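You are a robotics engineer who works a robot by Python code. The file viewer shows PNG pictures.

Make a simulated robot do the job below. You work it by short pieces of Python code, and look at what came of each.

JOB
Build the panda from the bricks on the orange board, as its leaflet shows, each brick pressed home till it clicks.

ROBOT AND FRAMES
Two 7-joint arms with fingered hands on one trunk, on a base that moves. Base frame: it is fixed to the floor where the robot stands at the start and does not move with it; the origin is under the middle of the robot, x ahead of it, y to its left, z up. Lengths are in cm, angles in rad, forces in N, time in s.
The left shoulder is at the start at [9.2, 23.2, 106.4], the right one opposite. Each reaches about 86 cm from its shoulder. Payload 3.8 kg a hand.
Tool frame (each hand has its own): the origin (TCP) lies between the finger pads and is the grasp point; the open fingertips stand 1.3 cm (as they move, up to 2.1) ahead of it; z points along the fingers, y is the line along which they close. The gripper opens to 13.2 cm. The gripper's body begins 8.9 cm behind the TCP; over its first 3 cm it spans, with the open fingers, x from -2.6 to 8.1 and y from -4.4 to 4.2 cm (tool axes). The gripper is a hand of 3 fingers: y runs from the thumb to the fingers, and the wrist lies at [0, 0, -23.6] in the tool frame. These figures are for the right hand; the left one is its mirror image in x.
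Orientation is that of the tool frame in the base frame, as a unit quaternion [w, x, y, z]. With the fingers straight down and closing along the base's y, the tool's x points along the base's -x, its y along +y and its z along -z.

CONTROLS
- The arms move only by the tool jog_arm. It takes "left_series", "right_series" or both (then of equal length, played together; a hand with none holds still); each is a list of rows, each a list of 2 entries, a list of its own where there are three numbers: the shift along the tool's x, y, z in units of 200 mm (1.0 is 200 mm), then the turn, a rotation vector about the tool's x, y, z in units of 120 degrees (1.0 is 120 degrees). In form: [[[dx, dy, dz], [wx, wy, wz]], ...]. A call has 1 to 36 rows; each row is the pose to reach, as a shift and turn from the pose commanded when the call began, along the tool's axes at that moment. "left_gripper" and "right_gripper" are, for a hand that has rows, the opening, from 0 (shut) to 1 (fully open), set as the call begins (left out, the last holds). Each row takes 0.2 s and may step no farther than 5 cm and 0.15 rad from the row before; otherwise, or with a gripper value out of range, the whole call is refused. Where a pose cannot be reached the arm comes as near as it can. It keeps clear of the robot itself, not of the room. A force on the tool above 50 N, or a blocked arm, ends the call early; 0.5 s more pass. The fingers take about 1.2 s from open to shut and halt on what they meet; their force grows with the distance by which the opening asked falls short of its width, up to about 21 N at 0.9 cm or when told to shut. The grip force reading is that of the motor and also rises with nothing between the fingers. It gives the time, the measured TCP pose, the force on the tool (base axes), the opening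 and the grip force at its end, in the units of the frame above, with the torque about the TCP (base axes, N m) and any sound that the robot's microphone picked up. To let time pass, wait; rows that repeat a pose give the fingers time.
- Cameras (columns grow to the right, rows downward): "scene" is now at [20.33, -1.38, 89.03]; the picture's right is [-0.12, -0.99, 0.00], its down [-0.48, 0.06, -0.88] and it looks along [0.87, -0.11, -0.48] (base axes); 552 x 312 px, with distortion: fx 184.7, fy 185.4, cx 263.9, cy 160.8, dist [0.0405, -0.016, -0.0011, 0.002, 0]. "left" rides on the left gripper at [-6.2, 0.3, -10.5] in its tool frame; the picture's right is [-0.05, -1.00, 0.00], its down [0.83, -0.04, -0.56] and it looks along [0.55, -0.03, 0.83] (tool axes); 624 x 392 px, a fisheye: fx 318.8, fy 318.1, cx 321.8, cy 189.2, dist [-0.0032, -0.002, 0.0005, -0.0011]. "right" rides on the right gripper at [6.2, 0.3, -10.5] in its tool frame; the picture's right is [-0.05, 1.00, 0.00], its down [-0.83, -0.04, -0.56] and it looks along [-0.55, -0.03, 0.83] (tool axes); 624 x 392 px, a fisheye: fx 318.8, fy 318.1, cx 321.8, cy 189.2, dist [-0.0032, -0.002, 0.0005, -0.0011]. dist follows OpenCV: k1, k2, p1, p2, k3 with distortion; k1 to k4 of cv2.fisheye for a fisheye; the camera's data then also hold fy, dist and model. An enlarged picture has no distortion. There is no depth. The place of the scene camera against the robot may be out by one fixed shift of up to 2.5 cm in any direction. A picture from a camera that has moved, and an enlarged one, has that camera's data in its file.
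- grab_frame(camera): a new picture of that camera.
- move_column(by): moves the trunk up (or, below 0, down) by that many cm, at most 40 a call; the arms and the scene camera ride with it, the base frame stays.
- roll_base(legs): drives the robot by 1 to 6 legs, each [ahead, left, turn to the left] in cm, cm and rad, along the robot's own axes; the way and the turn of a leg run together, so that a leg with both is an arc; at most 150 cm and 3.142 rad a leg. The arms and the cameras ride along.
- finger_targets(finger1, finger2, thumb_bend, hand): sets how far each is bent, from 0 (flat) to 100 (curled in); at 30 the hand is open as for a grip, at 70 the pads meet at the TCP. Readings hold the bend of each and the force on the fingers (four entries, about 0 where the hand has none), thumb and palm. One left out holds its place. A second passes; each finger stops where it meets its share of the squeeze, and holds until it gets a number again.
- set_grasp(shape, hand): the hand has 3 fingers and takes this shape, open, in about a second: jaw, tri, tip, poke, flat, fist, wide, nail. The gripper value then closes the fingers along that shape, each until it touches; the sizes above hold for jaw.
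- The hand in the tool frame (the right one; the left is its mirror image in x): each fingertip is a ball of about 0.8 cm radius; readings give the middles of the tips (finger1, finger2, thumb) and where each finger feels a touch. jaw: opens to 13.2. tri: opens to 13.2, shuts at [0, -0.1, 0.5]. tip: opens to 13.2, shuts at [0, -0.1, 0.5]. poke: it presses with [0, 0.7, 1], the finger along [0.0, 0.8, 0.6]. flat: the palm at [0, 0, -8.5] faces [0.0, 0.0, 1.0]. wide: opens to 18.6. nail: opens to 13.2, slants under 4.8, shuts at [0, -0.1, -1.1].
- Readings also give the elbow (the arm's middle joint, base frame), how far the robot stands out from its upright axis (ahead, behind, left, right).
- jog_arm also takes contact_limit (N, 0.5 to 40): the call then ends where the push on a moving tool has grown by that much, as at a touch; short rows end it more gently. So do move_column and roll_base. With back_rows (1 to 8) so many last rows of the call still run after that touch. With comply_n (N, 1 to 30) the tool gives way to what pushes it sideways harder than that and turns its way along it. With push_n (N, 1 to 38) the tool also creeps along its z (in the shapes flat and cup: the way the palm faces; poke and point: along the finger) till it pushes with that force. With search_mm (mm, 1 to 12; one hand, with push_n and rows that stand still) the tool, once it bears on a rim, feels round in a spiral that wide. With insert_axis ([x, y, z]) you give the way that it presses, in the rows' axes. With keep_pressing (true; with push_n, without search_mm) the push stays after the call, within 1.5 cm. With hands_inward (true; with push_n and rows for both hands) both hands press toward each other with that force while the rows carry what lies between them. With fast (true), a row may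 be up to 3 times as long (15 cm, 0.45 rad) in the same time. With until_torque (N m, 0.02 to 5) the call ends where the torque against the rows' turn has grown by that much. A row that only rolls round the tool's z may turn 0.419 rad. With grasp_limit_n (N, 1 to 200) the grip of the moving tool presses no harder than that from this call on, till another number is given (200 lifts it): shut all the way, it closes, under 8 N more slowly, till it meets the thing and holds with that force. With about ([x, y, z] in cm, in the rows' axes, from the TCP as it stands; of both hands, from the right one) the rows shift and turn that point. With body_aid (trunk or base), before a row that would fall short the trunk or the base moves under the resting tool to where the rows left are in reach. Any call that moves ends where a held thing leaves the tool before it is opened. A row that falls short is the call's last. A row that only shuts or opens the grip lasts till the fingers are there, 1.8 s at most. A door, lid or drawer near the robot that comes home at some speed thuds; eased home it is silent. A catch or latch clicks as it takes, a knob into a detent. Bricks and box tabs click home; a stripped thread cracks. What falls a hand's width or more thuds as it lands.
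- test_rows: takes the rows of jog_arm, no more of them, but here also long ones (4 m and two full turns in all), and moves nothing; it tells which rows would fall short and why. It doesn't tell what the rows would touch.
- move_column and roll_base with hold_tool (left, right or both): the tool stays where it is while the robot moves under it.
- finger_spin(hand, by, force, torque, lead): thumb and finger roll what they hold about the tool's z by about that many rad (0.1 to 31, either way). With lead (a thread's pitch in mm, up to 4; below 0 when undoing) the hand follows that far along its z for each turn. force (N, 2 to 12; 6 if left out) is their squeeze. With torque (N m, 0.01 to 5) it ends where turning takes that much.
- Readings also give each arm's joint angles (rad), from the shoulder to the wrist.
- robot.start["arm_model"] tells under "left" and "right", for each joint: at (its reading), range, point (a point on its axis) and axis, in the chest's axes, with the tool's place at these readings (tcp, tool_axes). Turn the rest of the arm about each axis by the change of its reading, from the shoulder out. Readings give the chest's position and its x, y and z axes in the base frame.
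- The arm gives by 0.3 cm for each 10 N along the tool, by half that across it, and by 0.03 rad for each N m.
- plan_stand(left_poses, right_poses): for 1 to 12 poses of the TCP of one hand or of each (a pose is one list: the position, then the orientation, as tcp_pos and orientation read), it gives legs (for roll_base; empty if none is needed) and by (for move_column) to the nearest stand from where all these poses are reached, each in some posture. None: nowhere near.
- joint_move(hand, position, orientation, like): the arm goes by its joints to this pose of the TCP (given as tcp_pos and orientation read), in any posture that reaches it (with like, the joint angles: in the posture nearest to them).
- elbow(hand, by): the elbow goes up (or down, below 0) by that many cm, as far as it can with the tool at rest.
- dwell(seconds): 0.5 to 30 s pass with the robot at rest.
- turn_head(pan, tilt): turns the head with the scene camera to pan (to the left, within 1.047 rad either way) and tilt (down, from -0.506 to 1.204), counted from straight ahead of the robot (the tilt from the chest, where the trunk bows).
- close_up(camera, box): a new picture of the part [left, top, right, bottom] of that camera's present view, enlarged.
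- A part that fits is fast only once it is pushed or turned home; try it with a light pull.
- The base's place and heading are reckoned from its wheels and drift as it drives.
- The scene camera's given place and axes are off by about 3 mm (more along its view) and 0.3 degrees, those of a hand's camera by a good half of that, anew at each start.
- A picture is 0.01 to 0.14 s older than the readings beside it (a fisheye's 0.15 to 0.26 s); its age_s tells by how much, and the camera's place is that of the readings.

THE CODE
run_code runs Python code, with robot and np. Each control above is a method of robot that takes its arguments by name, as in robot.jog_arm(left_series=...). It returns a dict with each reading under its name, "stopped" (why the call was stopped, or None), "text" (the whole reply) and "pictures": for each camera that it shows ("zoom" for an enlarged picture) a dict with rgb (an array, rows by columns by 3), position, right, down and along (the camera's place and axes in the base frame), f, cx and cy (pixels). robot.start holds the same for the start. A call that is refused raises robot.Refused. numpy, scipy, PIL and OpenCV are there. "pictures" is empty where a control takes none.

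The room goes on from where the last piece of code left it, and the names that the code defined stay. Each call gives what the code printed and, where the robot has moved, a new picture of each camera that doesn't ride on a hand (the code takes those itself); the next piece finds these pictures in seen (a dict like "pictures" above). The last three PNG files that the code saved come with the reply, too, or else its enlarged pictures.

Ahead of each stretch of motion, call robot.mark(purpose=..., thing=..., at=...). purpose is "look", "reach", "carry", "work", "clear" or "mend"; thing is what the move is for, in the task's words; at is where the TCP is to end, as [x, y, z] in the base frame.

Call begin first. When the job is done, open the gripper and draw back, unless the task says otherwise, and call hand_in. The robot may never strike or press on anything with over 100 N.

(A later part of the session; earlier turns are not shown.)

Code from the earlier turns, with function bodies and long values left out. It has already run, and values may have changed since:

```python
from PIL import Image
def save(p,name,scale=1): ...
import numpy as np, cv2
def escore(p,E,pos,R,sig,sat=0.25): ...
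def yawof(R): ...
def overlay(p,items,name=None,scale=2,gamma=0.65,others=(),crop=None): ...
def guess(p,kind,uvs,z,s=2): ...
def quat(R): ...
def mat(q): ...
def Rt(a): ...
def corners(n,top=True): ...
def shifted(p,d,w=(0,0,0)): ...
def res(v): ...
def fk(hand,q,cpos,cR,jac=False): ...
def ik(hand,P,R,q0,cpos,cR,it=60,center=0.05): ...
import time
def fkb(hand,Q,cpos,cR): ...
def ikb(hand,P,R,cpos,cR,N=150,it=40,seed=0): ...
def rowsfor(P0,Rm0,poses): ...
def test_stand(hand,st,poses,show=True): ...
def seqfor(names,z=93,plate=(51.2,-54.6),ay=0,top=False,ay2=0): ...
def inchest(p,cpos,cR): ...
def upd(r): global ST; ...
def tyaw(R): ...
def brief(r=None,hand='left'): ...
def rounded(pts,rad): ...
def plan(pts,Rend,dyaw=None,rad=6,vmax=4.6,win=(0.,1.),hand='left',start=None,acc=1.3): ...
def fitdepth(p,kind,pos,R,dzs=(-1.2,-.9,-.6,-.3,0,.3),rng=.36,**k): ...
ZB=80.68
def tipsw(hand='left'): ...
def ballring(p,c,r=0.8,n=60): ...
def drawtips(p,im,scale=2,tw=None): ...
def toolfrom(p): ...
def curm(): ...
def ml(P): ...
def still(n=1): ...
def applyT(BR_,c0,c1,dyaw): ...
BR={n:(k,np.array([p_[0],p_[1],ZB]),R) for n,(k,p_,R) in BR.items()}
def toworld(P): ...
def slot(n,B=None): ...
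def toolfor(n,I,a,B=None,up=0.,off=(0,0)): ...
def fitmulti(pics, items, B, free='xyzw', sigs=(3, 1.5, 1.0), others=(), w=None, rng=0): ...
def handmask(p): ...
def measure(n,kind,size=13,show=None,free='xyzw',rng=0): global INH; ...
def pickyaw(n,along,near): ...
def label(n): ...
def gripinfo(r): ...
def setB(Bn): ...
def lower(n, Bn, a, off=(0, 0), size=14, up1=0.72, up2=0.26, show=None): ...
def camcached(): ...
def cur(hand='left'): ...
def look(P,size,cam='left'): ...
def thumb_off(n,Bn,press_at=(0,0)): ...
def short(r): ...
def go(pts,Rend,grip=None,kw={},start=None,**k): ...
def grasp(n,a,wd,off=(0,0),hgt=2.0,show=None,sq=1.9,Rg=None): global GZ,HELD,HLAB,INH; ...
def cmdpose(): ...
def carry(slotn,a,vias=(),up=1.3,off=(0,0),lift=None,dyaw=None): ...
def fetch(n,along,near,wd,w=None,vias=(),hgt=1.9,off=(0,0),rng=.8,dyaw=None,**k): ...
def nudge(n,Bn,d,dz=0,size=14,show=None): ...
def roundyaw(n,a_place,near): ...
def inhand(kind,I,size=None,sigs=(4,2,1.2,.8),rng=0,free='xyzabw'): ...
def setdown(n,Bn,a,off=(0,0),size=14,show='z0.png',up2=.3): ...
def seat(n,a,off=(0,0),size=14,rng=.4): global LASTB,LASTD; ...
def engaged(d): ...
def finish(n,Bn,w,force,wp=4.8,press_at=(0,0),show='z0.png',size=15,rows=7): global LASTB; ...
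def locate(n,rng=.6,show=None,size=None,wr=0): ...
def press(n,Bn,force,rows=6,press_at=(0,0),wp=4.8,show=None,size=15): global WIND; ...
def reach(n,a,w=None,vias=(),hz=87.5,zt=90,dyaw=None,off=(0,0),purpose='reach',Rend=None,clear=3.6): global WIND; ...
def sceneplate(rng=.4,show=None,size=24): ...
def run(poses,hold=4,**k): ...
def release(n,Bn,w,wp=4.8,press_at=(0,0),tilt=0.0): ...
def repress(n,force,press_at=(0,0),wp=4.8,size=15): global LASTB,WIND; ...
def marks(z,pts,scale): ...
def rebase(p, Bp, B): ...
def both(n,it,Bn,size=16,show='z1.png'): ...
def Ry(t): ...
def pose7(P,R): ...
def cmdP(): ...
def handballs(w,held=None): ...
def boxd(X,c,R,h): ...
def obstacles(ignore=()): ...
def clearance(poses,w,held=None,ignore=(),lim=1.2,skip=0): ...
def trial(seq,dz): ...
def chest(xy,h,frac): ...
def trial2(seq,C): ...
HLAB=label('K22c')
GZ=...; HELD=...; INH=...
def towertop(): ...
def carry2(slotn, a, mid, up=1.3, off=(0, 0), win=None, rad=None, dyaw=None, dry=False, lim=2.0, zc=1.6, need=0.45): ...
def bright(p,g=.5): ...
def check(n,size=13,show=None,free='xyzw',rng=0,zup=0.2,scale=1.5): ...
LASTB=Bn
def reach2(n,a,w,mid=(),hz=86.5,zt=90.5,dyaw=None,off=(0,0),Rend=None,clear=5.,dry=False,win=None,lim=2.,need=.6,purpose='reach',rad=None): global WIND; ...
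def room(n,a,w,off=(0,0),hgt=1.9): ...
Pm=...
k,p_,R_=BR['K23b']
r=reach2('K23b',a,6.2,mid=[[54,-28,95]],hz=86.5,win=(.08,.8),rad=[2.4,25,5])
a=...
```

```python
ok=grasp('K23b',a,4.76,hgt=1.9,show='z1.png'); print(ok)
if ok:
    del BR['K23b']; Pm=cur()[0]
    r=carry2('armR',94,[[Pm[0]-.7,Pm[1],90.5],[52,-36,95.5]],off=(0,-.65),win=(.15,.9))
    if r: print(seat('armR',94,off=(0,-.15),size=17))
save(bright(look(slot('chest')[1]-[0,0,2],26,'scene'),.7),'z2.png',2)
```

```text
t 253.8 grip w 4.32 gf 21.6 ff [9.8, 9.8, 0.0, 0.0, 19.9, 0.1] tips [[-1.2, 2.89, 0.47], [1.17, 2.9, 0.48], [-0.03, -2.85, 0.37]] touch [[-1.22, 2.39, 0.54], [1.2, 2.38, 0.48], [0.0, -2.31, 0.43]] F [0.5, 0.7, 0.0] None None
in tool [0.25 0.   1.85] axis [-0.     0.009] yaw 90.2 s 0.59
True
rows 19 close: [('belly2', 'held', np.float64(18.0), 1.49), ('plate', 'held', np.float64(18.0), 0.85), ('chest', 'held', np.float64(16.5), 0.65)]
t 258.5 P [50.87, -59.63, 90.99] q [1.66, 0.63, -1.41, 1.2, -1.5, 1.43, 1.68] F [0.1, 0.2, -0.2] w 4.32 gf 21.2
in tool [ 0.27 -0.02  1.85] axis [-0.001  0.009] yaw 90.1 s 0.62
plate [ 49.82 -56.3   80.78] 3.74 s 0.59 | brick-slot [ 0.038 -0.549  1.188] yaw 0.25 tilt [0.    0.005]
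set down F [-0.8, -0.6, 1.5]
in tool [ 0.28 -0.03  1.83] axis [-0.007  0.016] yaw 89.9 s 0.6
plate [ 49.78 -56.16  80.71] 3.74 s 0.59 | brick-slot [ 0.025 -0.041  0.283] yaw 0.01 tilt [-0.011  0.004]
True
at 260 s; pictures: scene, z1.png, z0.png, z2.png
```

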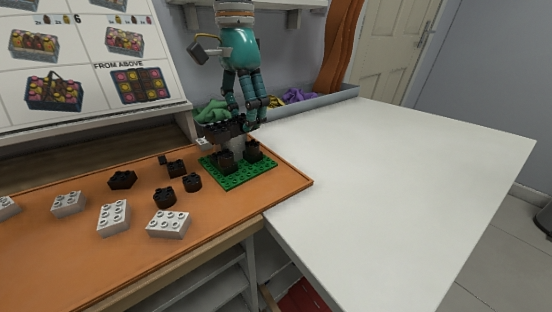

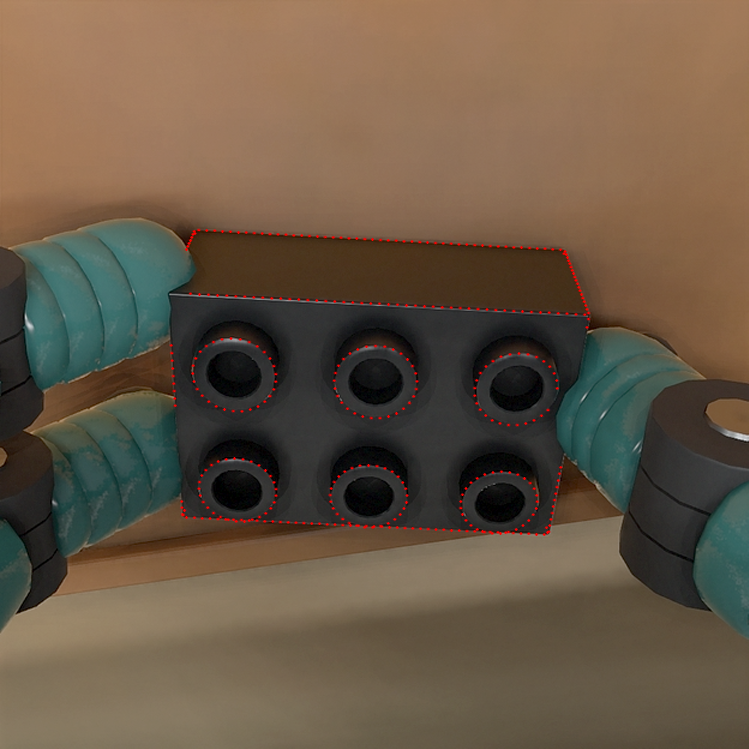

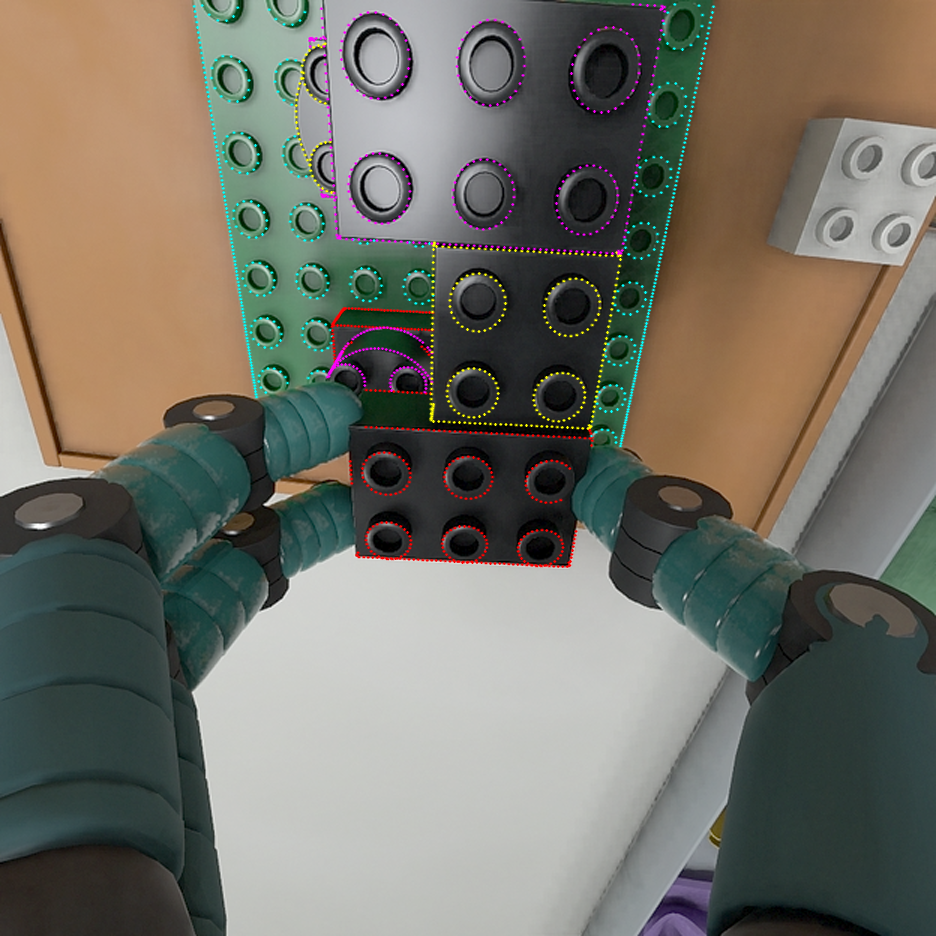

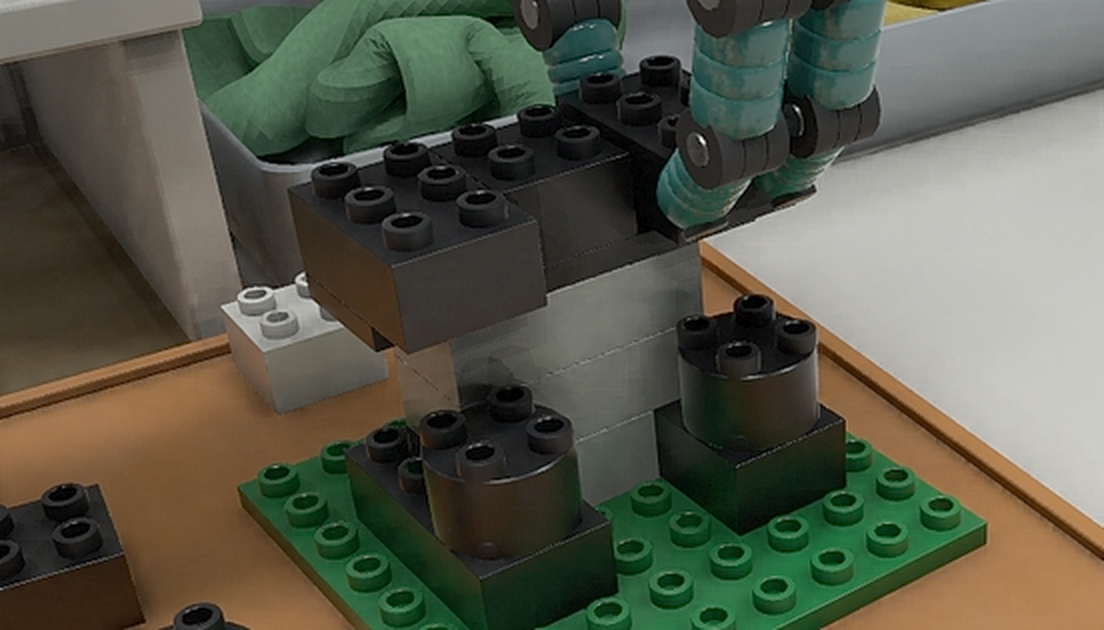

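```python
finish('armR',LASTB,6.2,26,press_at=(.8,0),size=17)
save(bright(look(slot('chest')[1]-[0,0,2],26,'scene'),.7),'z2.png',2)
```

```text
released w 4.76 F [0.0, -0.7, 0.4]
plate [ 49.73 -56.31  80.94] 3.75 s 0.57 | brick-slot [ 0.065 -0.037  0.243] yaw 0.38 tilt [-0.02   0.012] s 0.54
t 265.7 e [ 0.1  -0.11  0.  ] heard click F [0.9, -1.7, 26.8] mean [1.09, -1.59, 22.73] ff [0.0, 0.1, 0.0, 0.0, 27.7, 0.1] touch [None, None, [-0.36, -3.48, 1.27]] None
plate [ 49.83 -56.17  80.75] 3.97 s 0.58 | brick-slot [ 0.008 -0.029 -0.034] yaw -0.1 tilt [0. 0.] s 0.55
HOME
at 266 s; pictures: scene, z0.png, z2.png
```

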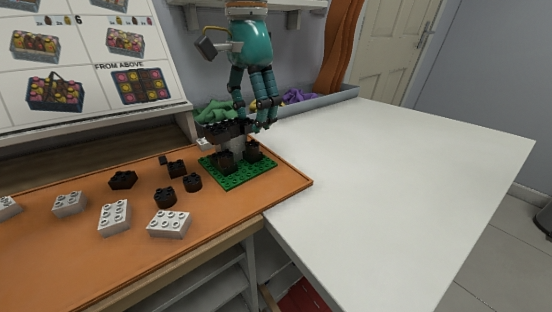

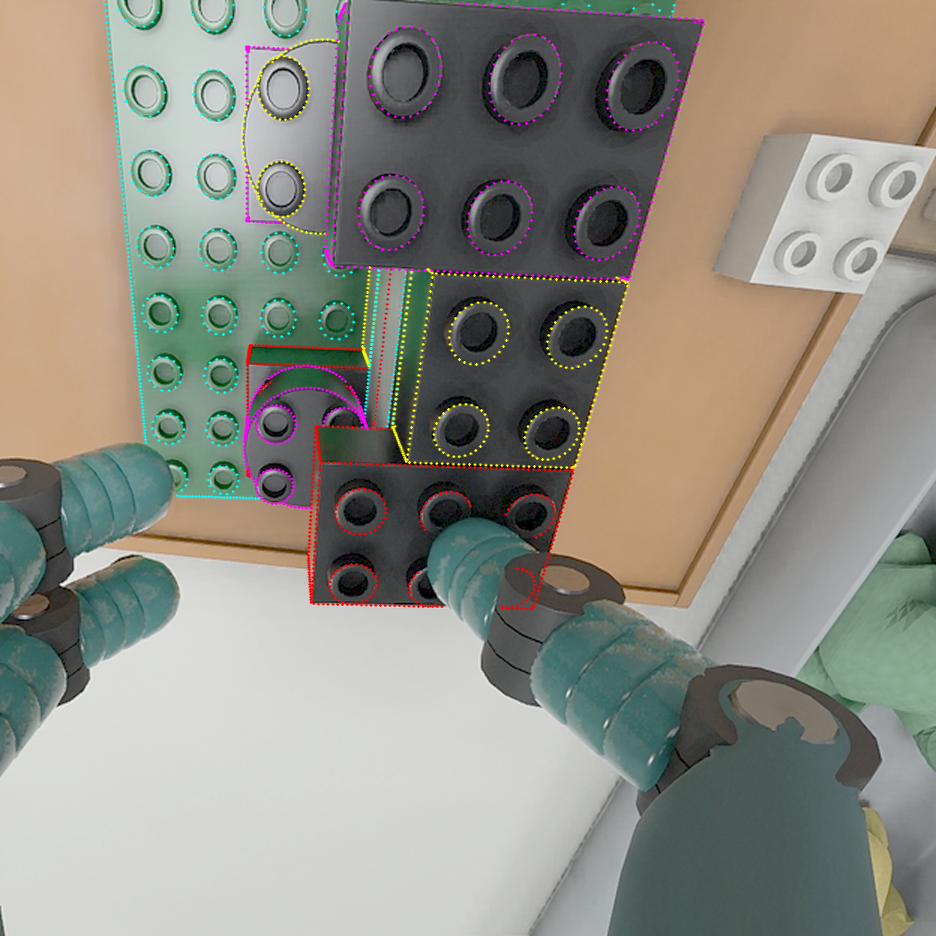

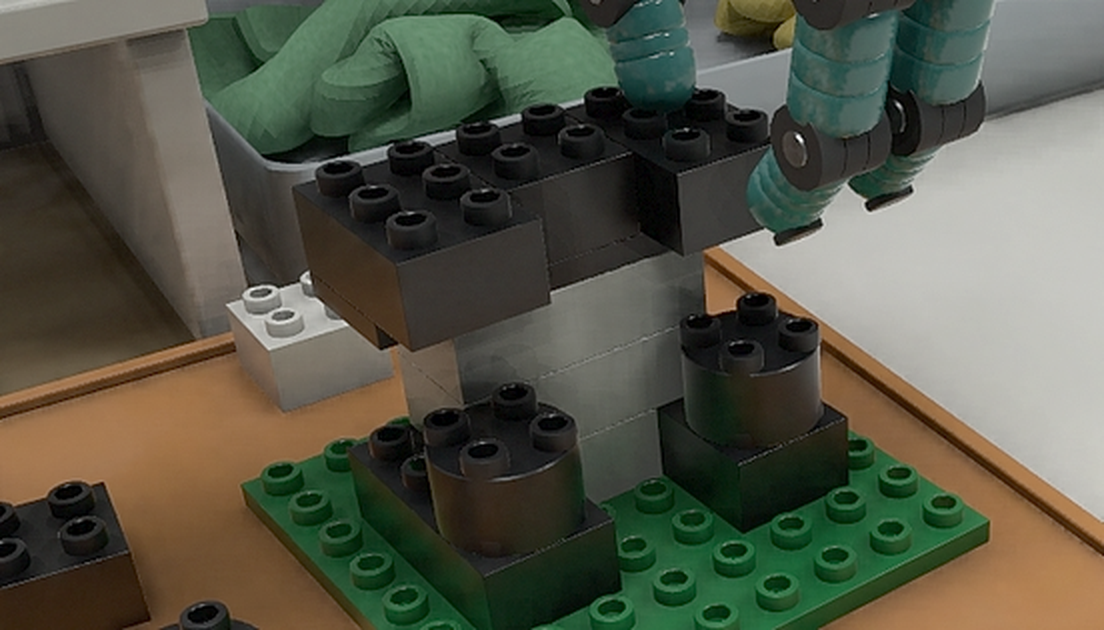

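```python
k,p_,R_=BR['W22d']; BR['W22d']=(k,np.array([61.15,-53.2,ZB]),R_)
a=pickyaw('W22d',0,181); print(np.degrees(a)); room('W22d',a,4.8)
r=reach2('W22d',a,4.8,hz=86,zt=95,win=(.1,.62),rad=[2.4,5],lim=2.5)
if r:
    s=locate('W22d',rng=.6,show='z1.png')
    a=pickyaw('W22d',0,181); print(np.degrees(a)); room('W22d',a,4.8); save(camcached(),'z2.png',1.5)
```

```text
181.18571764583163
rows 4 close: [('W22d', 'tip', np.float64(2.5), 0.8)]
rows 18 close: [('W22d', 'tip', np.float64(17.0), 2.17), ('chest', 'tip', np.float64(1.0), 2.3), ('armR', 'tip', np.float64(1.0), 1.88)]
t 270.1 P [61.24, -53.44, 85.97] q [1.56, 0.74, -1.46, 1.03, -1.49, 1.34, 2.91] F [0.7, 0.1, -0.7] w 4.8 gf 0.1
W22d [ 61.05 -53.18  80.77] moved [-0.1   0.02  0.09] yaw 91.1 s 0.55
181.11677144954496
rows 4 close: [('W22d', 'tip', np.float64(2.0), 0.8)]
at 270 s; pictures: scene, z1.png, z2.png
```

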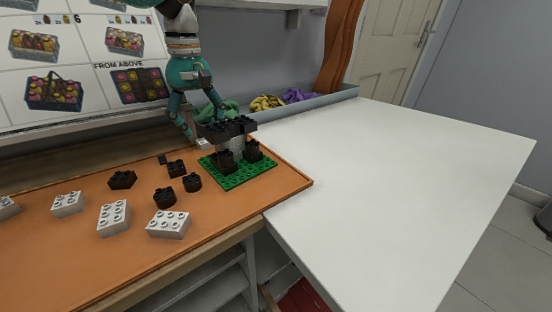

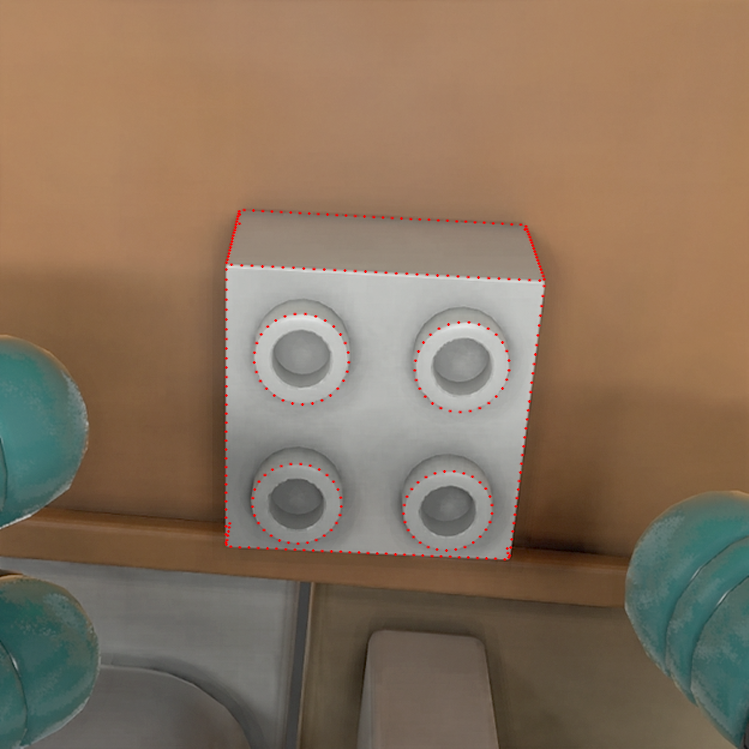

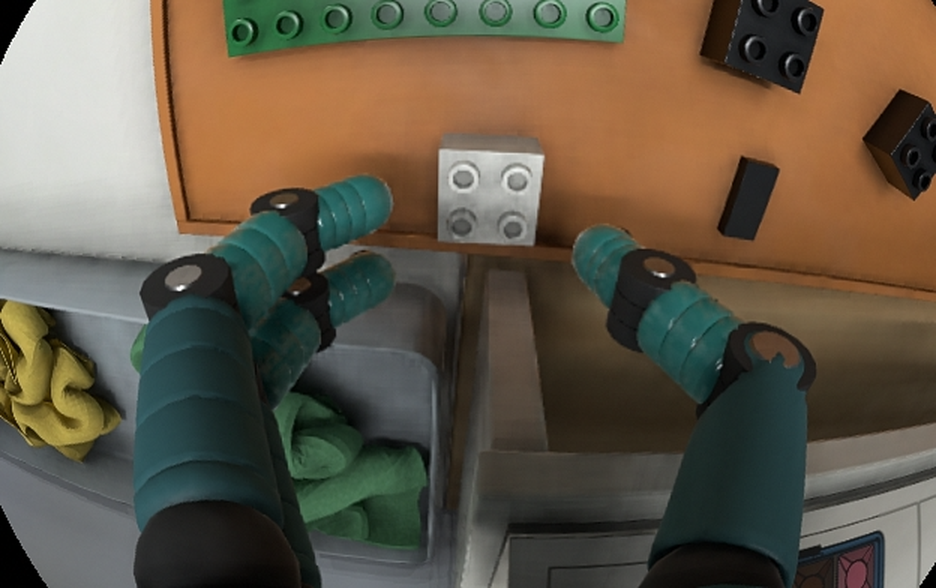

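```python
ok=grasp('W22d',a,3.2,hgt=1.88,show='z1.png'); print(ok)
if ok:
    del BR['W22d']; Pm=cur()[0]
    r=carry2('cheekL',94,[[Pm[0]-.7,Pm[1],94.5]],win=(.4,.93),lim=2.5)
    if r: print(seat('cheekL',94,size=18))
save(bright(look(slot('chest')[1]-[0,0,1],28,'scene'),.7),'z2.png',2)
```

```text
t 273.0 grip w 2.76 gf 20.3 ff [10.6, 9.8, 0.0, 0.0, 20.3, 0.0] tips [[-1.2, 2.14, 0.54], [1.21, 2.09, 0.5], [0.0, -2.12, 0.37]] touch [[-1.07, 1.63, 0.4], [1.23, 1.62, 0.49], [0.02, -1.57, 0.42]] F [0.1, 0.0, 0.8] None None
in tool [-0.11 -0.01  1.86] axis [-0.019  0.003] yaw -89.6 s 0.55
True
rows 18 close: [('leg', 'held', np.float64(1.0), 2.48), ('tray', 'tip', np.float64(1.0), 2.43), ('chest', 'held', np.float64(17.0), 0.85), ('armL', 'held', np.float64(17.0), 0.85)]
t 277.7 P [51.02, -53.04, 93.0] q [1.65, 0.84, -1.4, 1.49, -1.49, 1.45, 1.78] F [0.9, 0.1, 1.0] w 2.76 gf 21.1
in tool [-0.13 -0.02  1.83] axis [-0.011  0.009] yaw -89.5 s 0.59
plate [ 49.86 -56.19  80.9 ] 3.43 s 0.58 | brick-slot [-0.204  0.069  1.293] yaw 0.31 tilt [-0.008 -0.011]
set down F [0.2, 0.0, 2.4]
in tool [-0.12 -0.02  1.82] axis [-0.022  0.008] yaw -89.5 s 0.58
plate [ 49.85 -56.28  80.74] 3.75 s 0.59 | brick-slot [0.045 0.078 0.393] yaw -0.04 tilt [0.002 0.015]
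nudge F [-0.4, -0.1, 2.7]
in tool [-0.13 -0.02  1.82] axis [-0.013  0.01 ] yaw -89.6 s 0.59
plate [ 49.69 -56.19  80.94] 4.02 s 0.59 | brick-slot [ 0.03  -0.016  0.314] yaw -0.17 tilt [0.    0.007]
True
at 281 s; pictures: scene, z1.png, z0.png, z2.png
```

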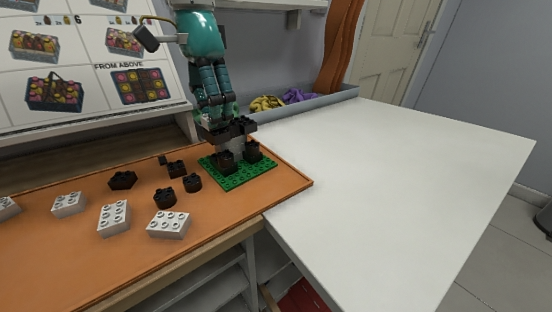

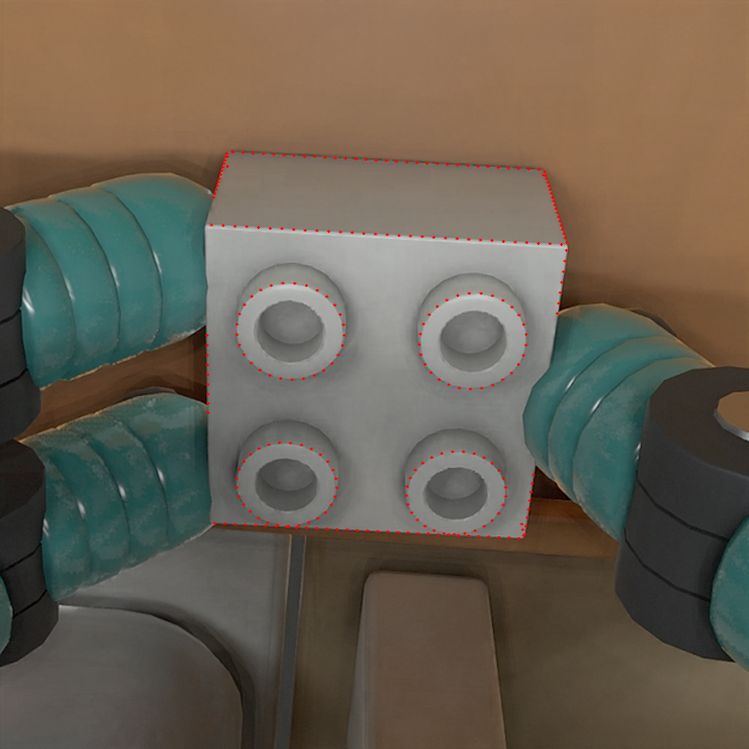

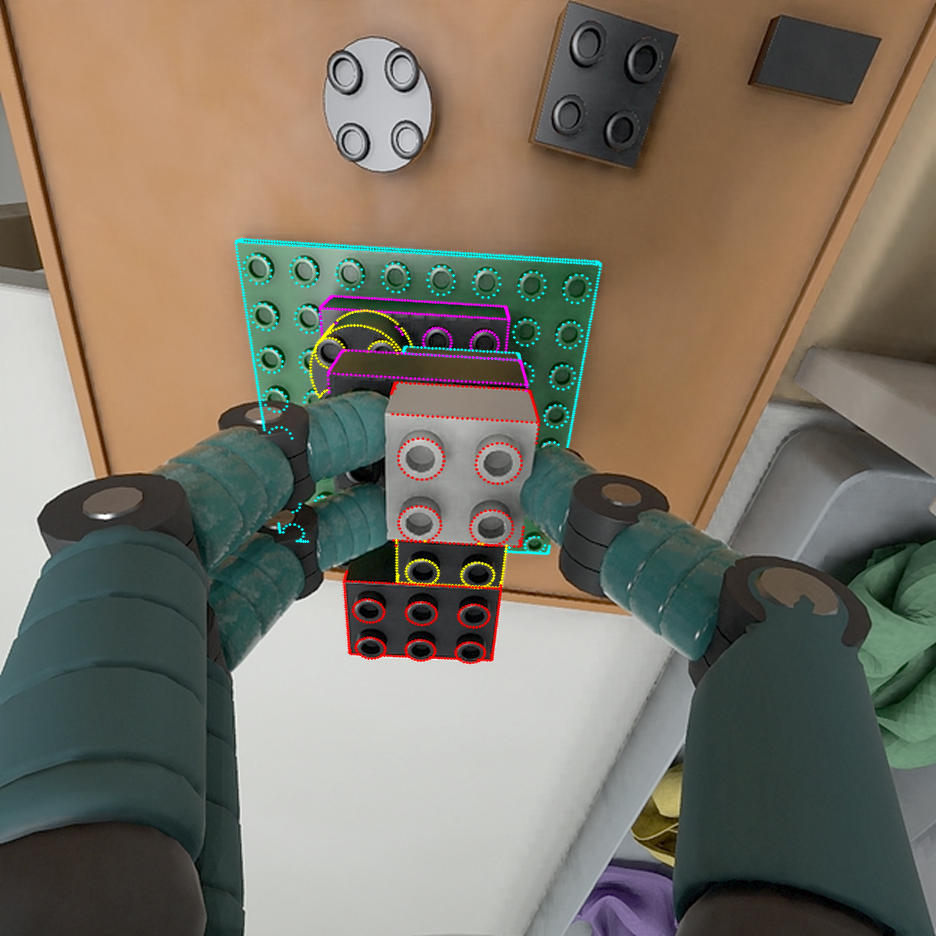

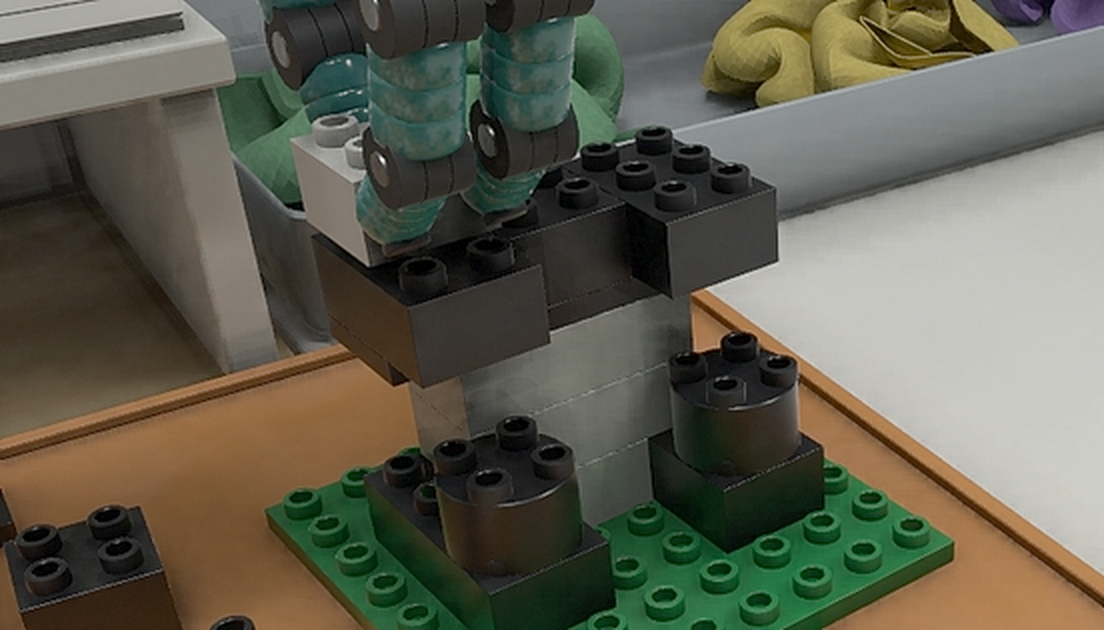

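```python
finish('cheekL',LASTB,4.8,26,size=18)
save(bright(look(slot('chest')[1]-[0,0,1],28,'scene'),.7),'z2.png',2)
```

```text
released w 4.86 F [-0.1, 0.1, -0.5]
plate [ 49.8  -56.18  80.76] 4.08 s 0.6 | brick-slot [ 0.057 -0.024  0.301] yaw -0.14 tilt [0. 0.] s 0.48
t 285.9 e [-0.06  0.05  0.  ] heard click F [0.6, -0.9, 26.3] mean [0.49, -1.31, 24.03] ff [0.1, 0.0, 0.0, 0.0, 27.0, 0.1] touch [None, None, [-0.26, -3.47, 1.32]] None
plate [ 49.71 -56.25  80.77] 4.1 s 0.59 | brick-slot [ 0.045  0.003 -0.011] yaw -0.1 tilt [0.001 0.012] s 0.44
HOME
at 286 s; pictures: scene, z0.png, z2.png
```

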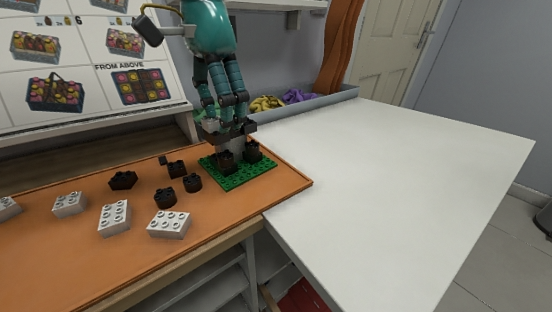

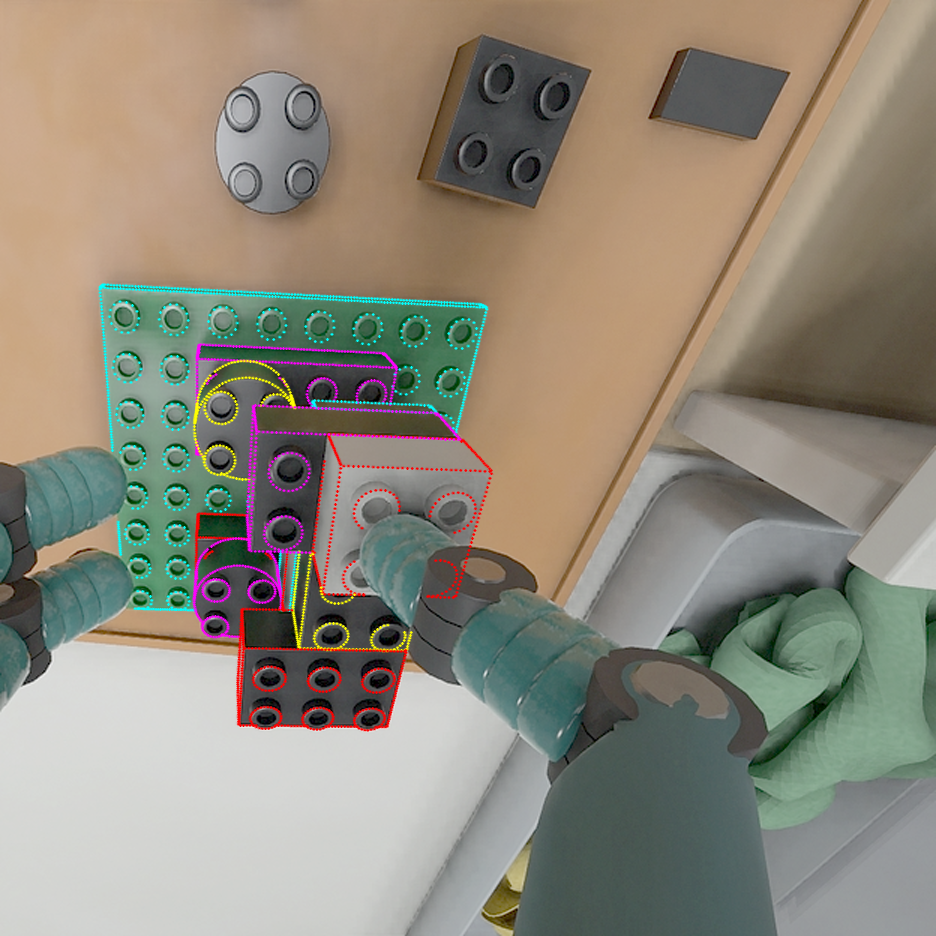

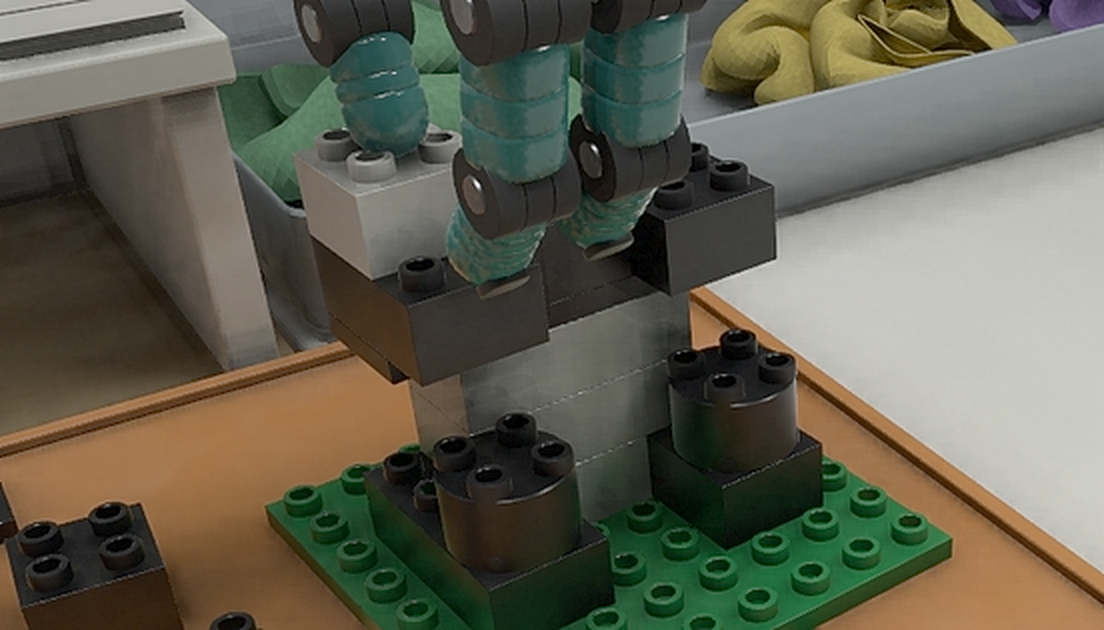

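```python
for n in ['W23a','W23b','Ra','Rb','K22b','T','W22b']:
    k,p_,R_=BR[n]; BR[n]=(k,p_+[-.1,-.2,0],R_)
a=pickyaw('W23a',1,90); print(np.degrees(a)); room('W23a',a,6.2)
r=reach2('W23a',a,6.2,hz=86,zt=94,rad=[2.4,7],lim=2.5)
if r:
    s=locate('W23a',rng=.8,show='z1.png')
    a=pickyaw('W23a',1,90); room('W23a',a,6.2)
    if s>.45 and grasp('W23a',a,4.76,hgt=1.9,show='z1.png'):
        del BR['W23a']; Pm=cur()[0]
        r=carry2('snout',94,[[Pm[0],Pm[1]-.5,96]],off=(0,-.65),rad=[9,2],lim=2.)
        if r: print(seat('snout',94,off=(0,-.15),size=18))
save(bright(look(slot('chest')[1]-[0,0,1],28,'scene'),.7),'z2.png',2)
```

```text
83.50697721226221
rows 4 close: [('W23a', 'tip', np.float64(2.5), 0.7)]
rows 10 close: [('W23a', 'tip', np.float64(9.0), 2.12), ('cheekL', 'tip', np.float64(1.0), 2.04)]
t 289.3 P [46.97, -34.06, 86.17] q [1.39, 1.34, -1.46, 2.18, -1.71, 1.24, 1.77] F [0.2, 0.9, 0.4] w 6.16 gf 0.0
W23a [ 46.94 -34.36  80.81] moved [-0.01 -0.19  0.13] yaw -6.6 s 0.52
rows 4 close: [('W23a', 'tip', np.float64(2.0), 0.7)]
t 292.2 grip w 4.3 gf 20.6 ff [10.3, 9.7, 0.1, 0.2, 20.0, 0.0] tips [[-1.24, 2.99, 0.51], [1.26, 3.03, 0.47], [0.01, -2.93, 0.33]] touch [[-1.19, 2.46, 0.55], [1.2, 2.44, 0.54], [-0.03, -2.33, 0.31]] F [0.2, 0.4, -0.4] None None
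in tool [-0.2   0.03  1.76] axis [0.003 0.013] yaw -89.8 s 0.52
rows 13 close: [('chest', 'held', np.float64(12.0), 0.85), ('armL', 'held', np.float64(12.0), 1.07), ('armR', 'held', np.float64(12.0), 0.85), ('cheekL', 'held', np.float64(10.5), 0.63)]
t 295.7 P [50.31, -56.92, 92.76] q [1.64, 0.73, -1.38, 1.35, -1.51, 1.46, 1.74] F [0.3, 0.3, 0.2] w 4.29 gf 21.4
in tool [-0.2   0.02  1.76] axis [0.001 0.011] yaw -89.7 s 0.59
plate [ 49.78 -56.23  80.82] 4.07 s 0.59 | brick-slot [-0.237 -0.546  1.198] yaw -0.06 tilt [0.002 0.005]
set down F [-0.4, 0.1, 3.8]
in tool [-0.21  0.02  1.73] axis [0.009 0.012] yaw -89.8 s 0.55
plate [ 49.85 -56.12  80.85] 4.03 s 0.6 | brick-slot [ 0.023 -0.121  0.38 ] yaw 0.07 tilt [ 0.002 -0.006]
nudge F [0.6, -3.0, 1.1]
in tool [-0.16  0.01  1.75] axis [-0.014  0.013] yaw -89.7 s 0.54
plate [ 49.79 -56.26  80.73] 4.27 s 0.61 | brick-slot [ 0.012 -0.012  0.341] yaw -0.27 tilt [-0.005  0.018]
True
at 299 s; pictures: scene, z1.png, z0.png, z2.png
```

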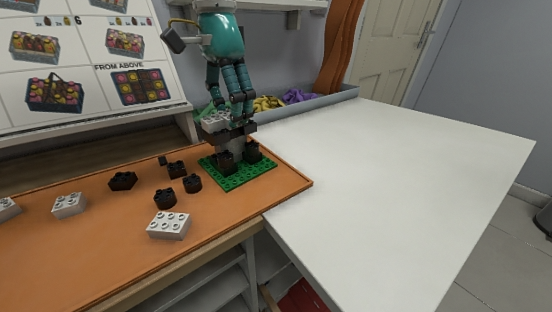

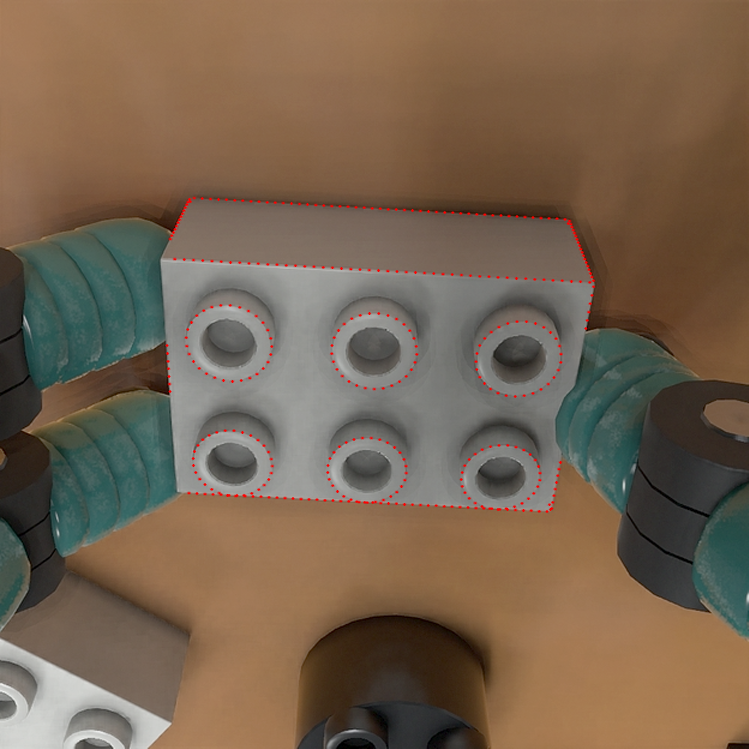

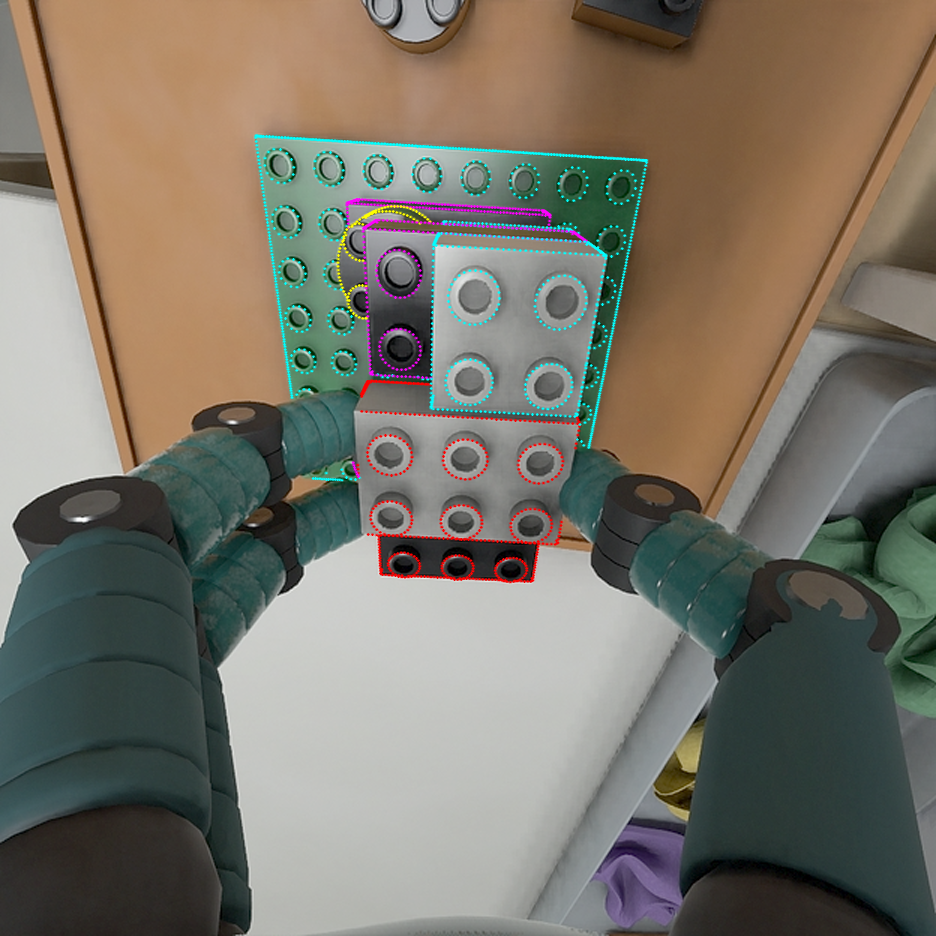

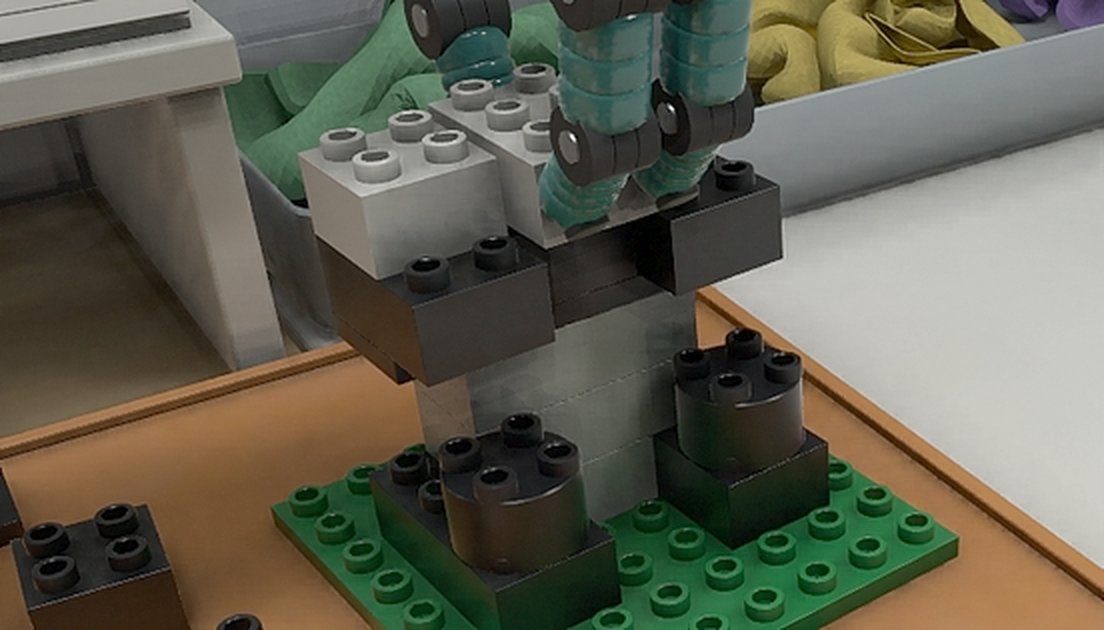

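```python
finish('snout',LASTB,6.2,26,press_at=(.8,0),size=18)
save(bright(look(slot('chest')[1]-[0,0,1],28,'scene'),.7),'z2.png',2)
```

```text
released w 4.73 F [0.7, 1.2, 0.5]
plate [ 49.8  -56.13  80.74] 4.22 s 0.57 | brick-slot [-0.005 -0.013  0.338] yaw -0.29 tilt [-0.002  0.019] s 0.51
t 304.3 e [ 0.06 -0.06  0.  ] heard click F [1.0, -2.1, 25.3] mean [0.98, -1.95, 23.09] ff [0.0, 0.1, 0.0, 0.0, 27.6, 0.1] touch [None, None, [-0.23, -3.66, 1.3]] None
plate [ 49.77 -56.13  80.84] 4.32 s 0.58 | brick-slot [ 0.005 -0.023  0.   ] yaw -0.33 tilt [-0.    0.01] s 0.52
HOME
at 304 s; pictures: scene, z0.png, z2.png
```

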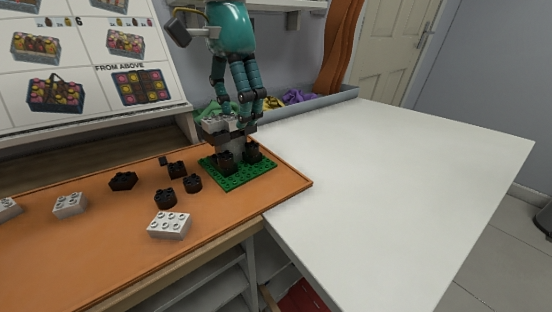

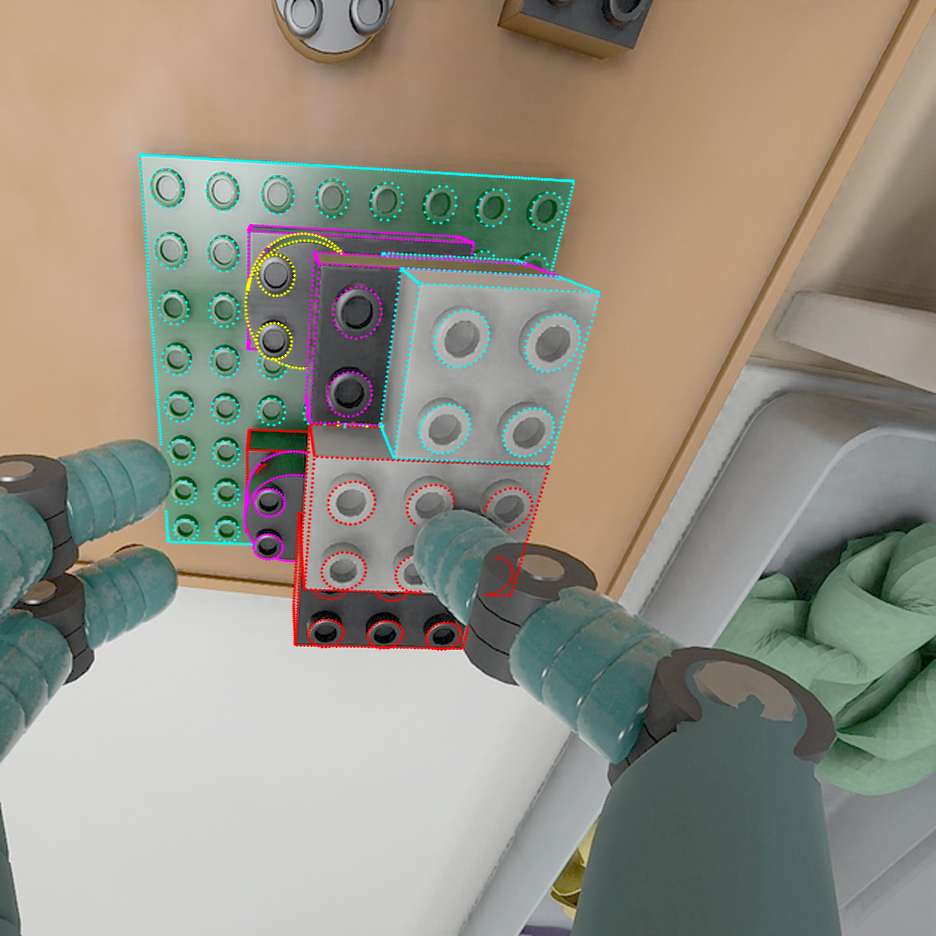

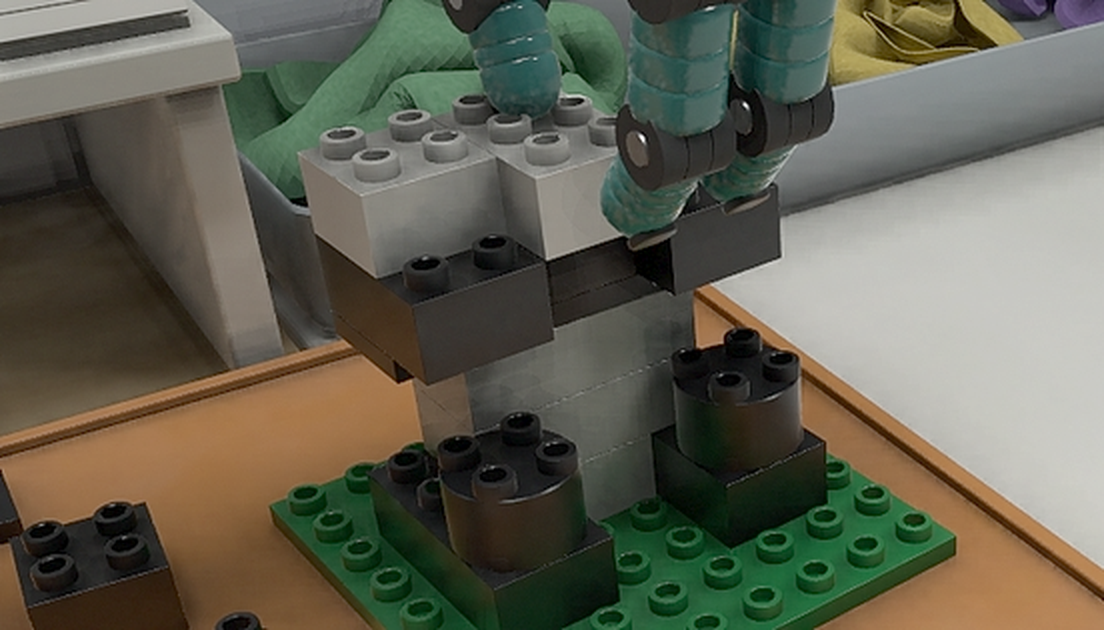

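```python
def grasp2(n,a,wd,off=(0,0),hgt=1.95,show='z1.png',sq=1.9):
    global INH,HELD,HLAB,GZ
    k,pos,R=BR[n]; Rg=Rt(a); G=pos+[0,0,hgt]+Rg@np.array([off[0],off[1],0]); HLAB=label(n)
    robot.mark(purpose='reach',thing=HLAB,at=ml(G))
    r=run(plan([G+[0,0,2.4],G],Rg,rad=1.5,vmax=2.4,acc=1.,win=(0,.5)))
    if r is None or r['stopped']: return False
    if np.linalg.norm(r['left_contact_force'])>3: short(r); print('touch before closing'); return False
    J,_,_=inhand(k,(Rg.T@(pos-G),Rg.T@R),rng=.36); e=np.array([J[0][0]+off[0],0,J[0][2]-hgt]); e=np.clip(e,-.35,.35)*(np.abs(e)>.07)
    r=upd(robot.jog_arm(left_series=[[list(map(float,e/20)),[0,0,0]]]*2,left_gripper=(wd-sq)/13.2)) if not e.any() else None
    if r is None:
        r=upd(robot.jog_arm(left_series=[[list(map(float,e/20)),[0,0,0]]]*5,left_gripper=(wd-sq)/13.2)); print('trim',np.round(e,2))
    gripinfo(r); time.sleep(.3); INH,GZ,it=inhand(k,(J[0]-e,J[1]),rng=.36); HELD=k
    if show: Image.fromarray(overlay(GZ,[it],scale=1.2)).save(show)
    return r['left_grip_force']>6
a=pickyaw('W22a',0,90); print(np.degrees(a)); room('W22a',a,4.8,off=(.45,0))
r=reach2('W22a',a,4.8,hz=86,zt=93,rad=[2.4,7],lim=2.5,off=(.45,0))
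if r:
    s=locate('W22a',rng=.8,show='z1.png'); a=pickyaw('W22a',0,90)
    if s>.45 and grasp2('W22a',a,3.2,off=(.45,0),hgt=2.0):
        del BR['W22a']; Pm=cur()[0]
        carry2('cheekR',94,[[Pm[0],Pm[1]-.5,96]],off=(0,-.65),rad=[9,2],lim=2.,dry=True)
```

```text
85.34539829936499
rows 4 close: [('W22a', 'tip', np.float64(2.0), 0.8)]
rows 12 close: [('W22a', 'tip', np.float64(11.0), 2.12), ('cheekL', 'tip', np.float64(1.0), 2.45), ('snout', 'tip', np.float64(1.0), 2.05)]
t 308.2 P [54.3, -28.94, 86.07] q [1.29, 1.51, -1.41, 2.04, -1.63, 1.19, 1.47] F [-0.6, -0.4, -0.4] w 4.91 gf 0.1
W22a [ 54.33 -28.63  80.79] moved [-0.04 -0.22  0.11] yaw 85.4 s 0.5
in tool [-0.48  0.05  1.98] axis [-0.006 -0.   ] yaw -180.0 s 0.49
t 311.1 grip w 2.83 gf 20.4 ff [9.7, 9.1, 0.1, 0.1, 18.6, 0.0] tips [[-1.22, 2.1, 0.45], [1.16, 2.16, 0.46], [-0.01, -2.13, 0.42]] touch [[-1.12, 1.66, 0.49], [1.05, 1.65, 0.47], [0.0, -1.61, 0.5]] F [0.1, -0.1, 0.7] None None
in tool [-0.5  -0.02  1.89] axis [0.013 0.005] yaw -178.5 s 0.5
rows 15 close: [('chest', 'held', np.float64(14.0), 1.07), ('armR', 'held', np.float64(14.0), 0.85), ('snout', 'held', np.float64(12.5), 0.64)]
not run; to [ 51.7 -60.3  92.8] zt 95.5 every row is in reach
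left fingertips at the last pose, as now bent (base frame): [[49.4, -59.3, 92.3], [49.6, -61.7, 92
at 311 s; pictures: scene, z1.png
```

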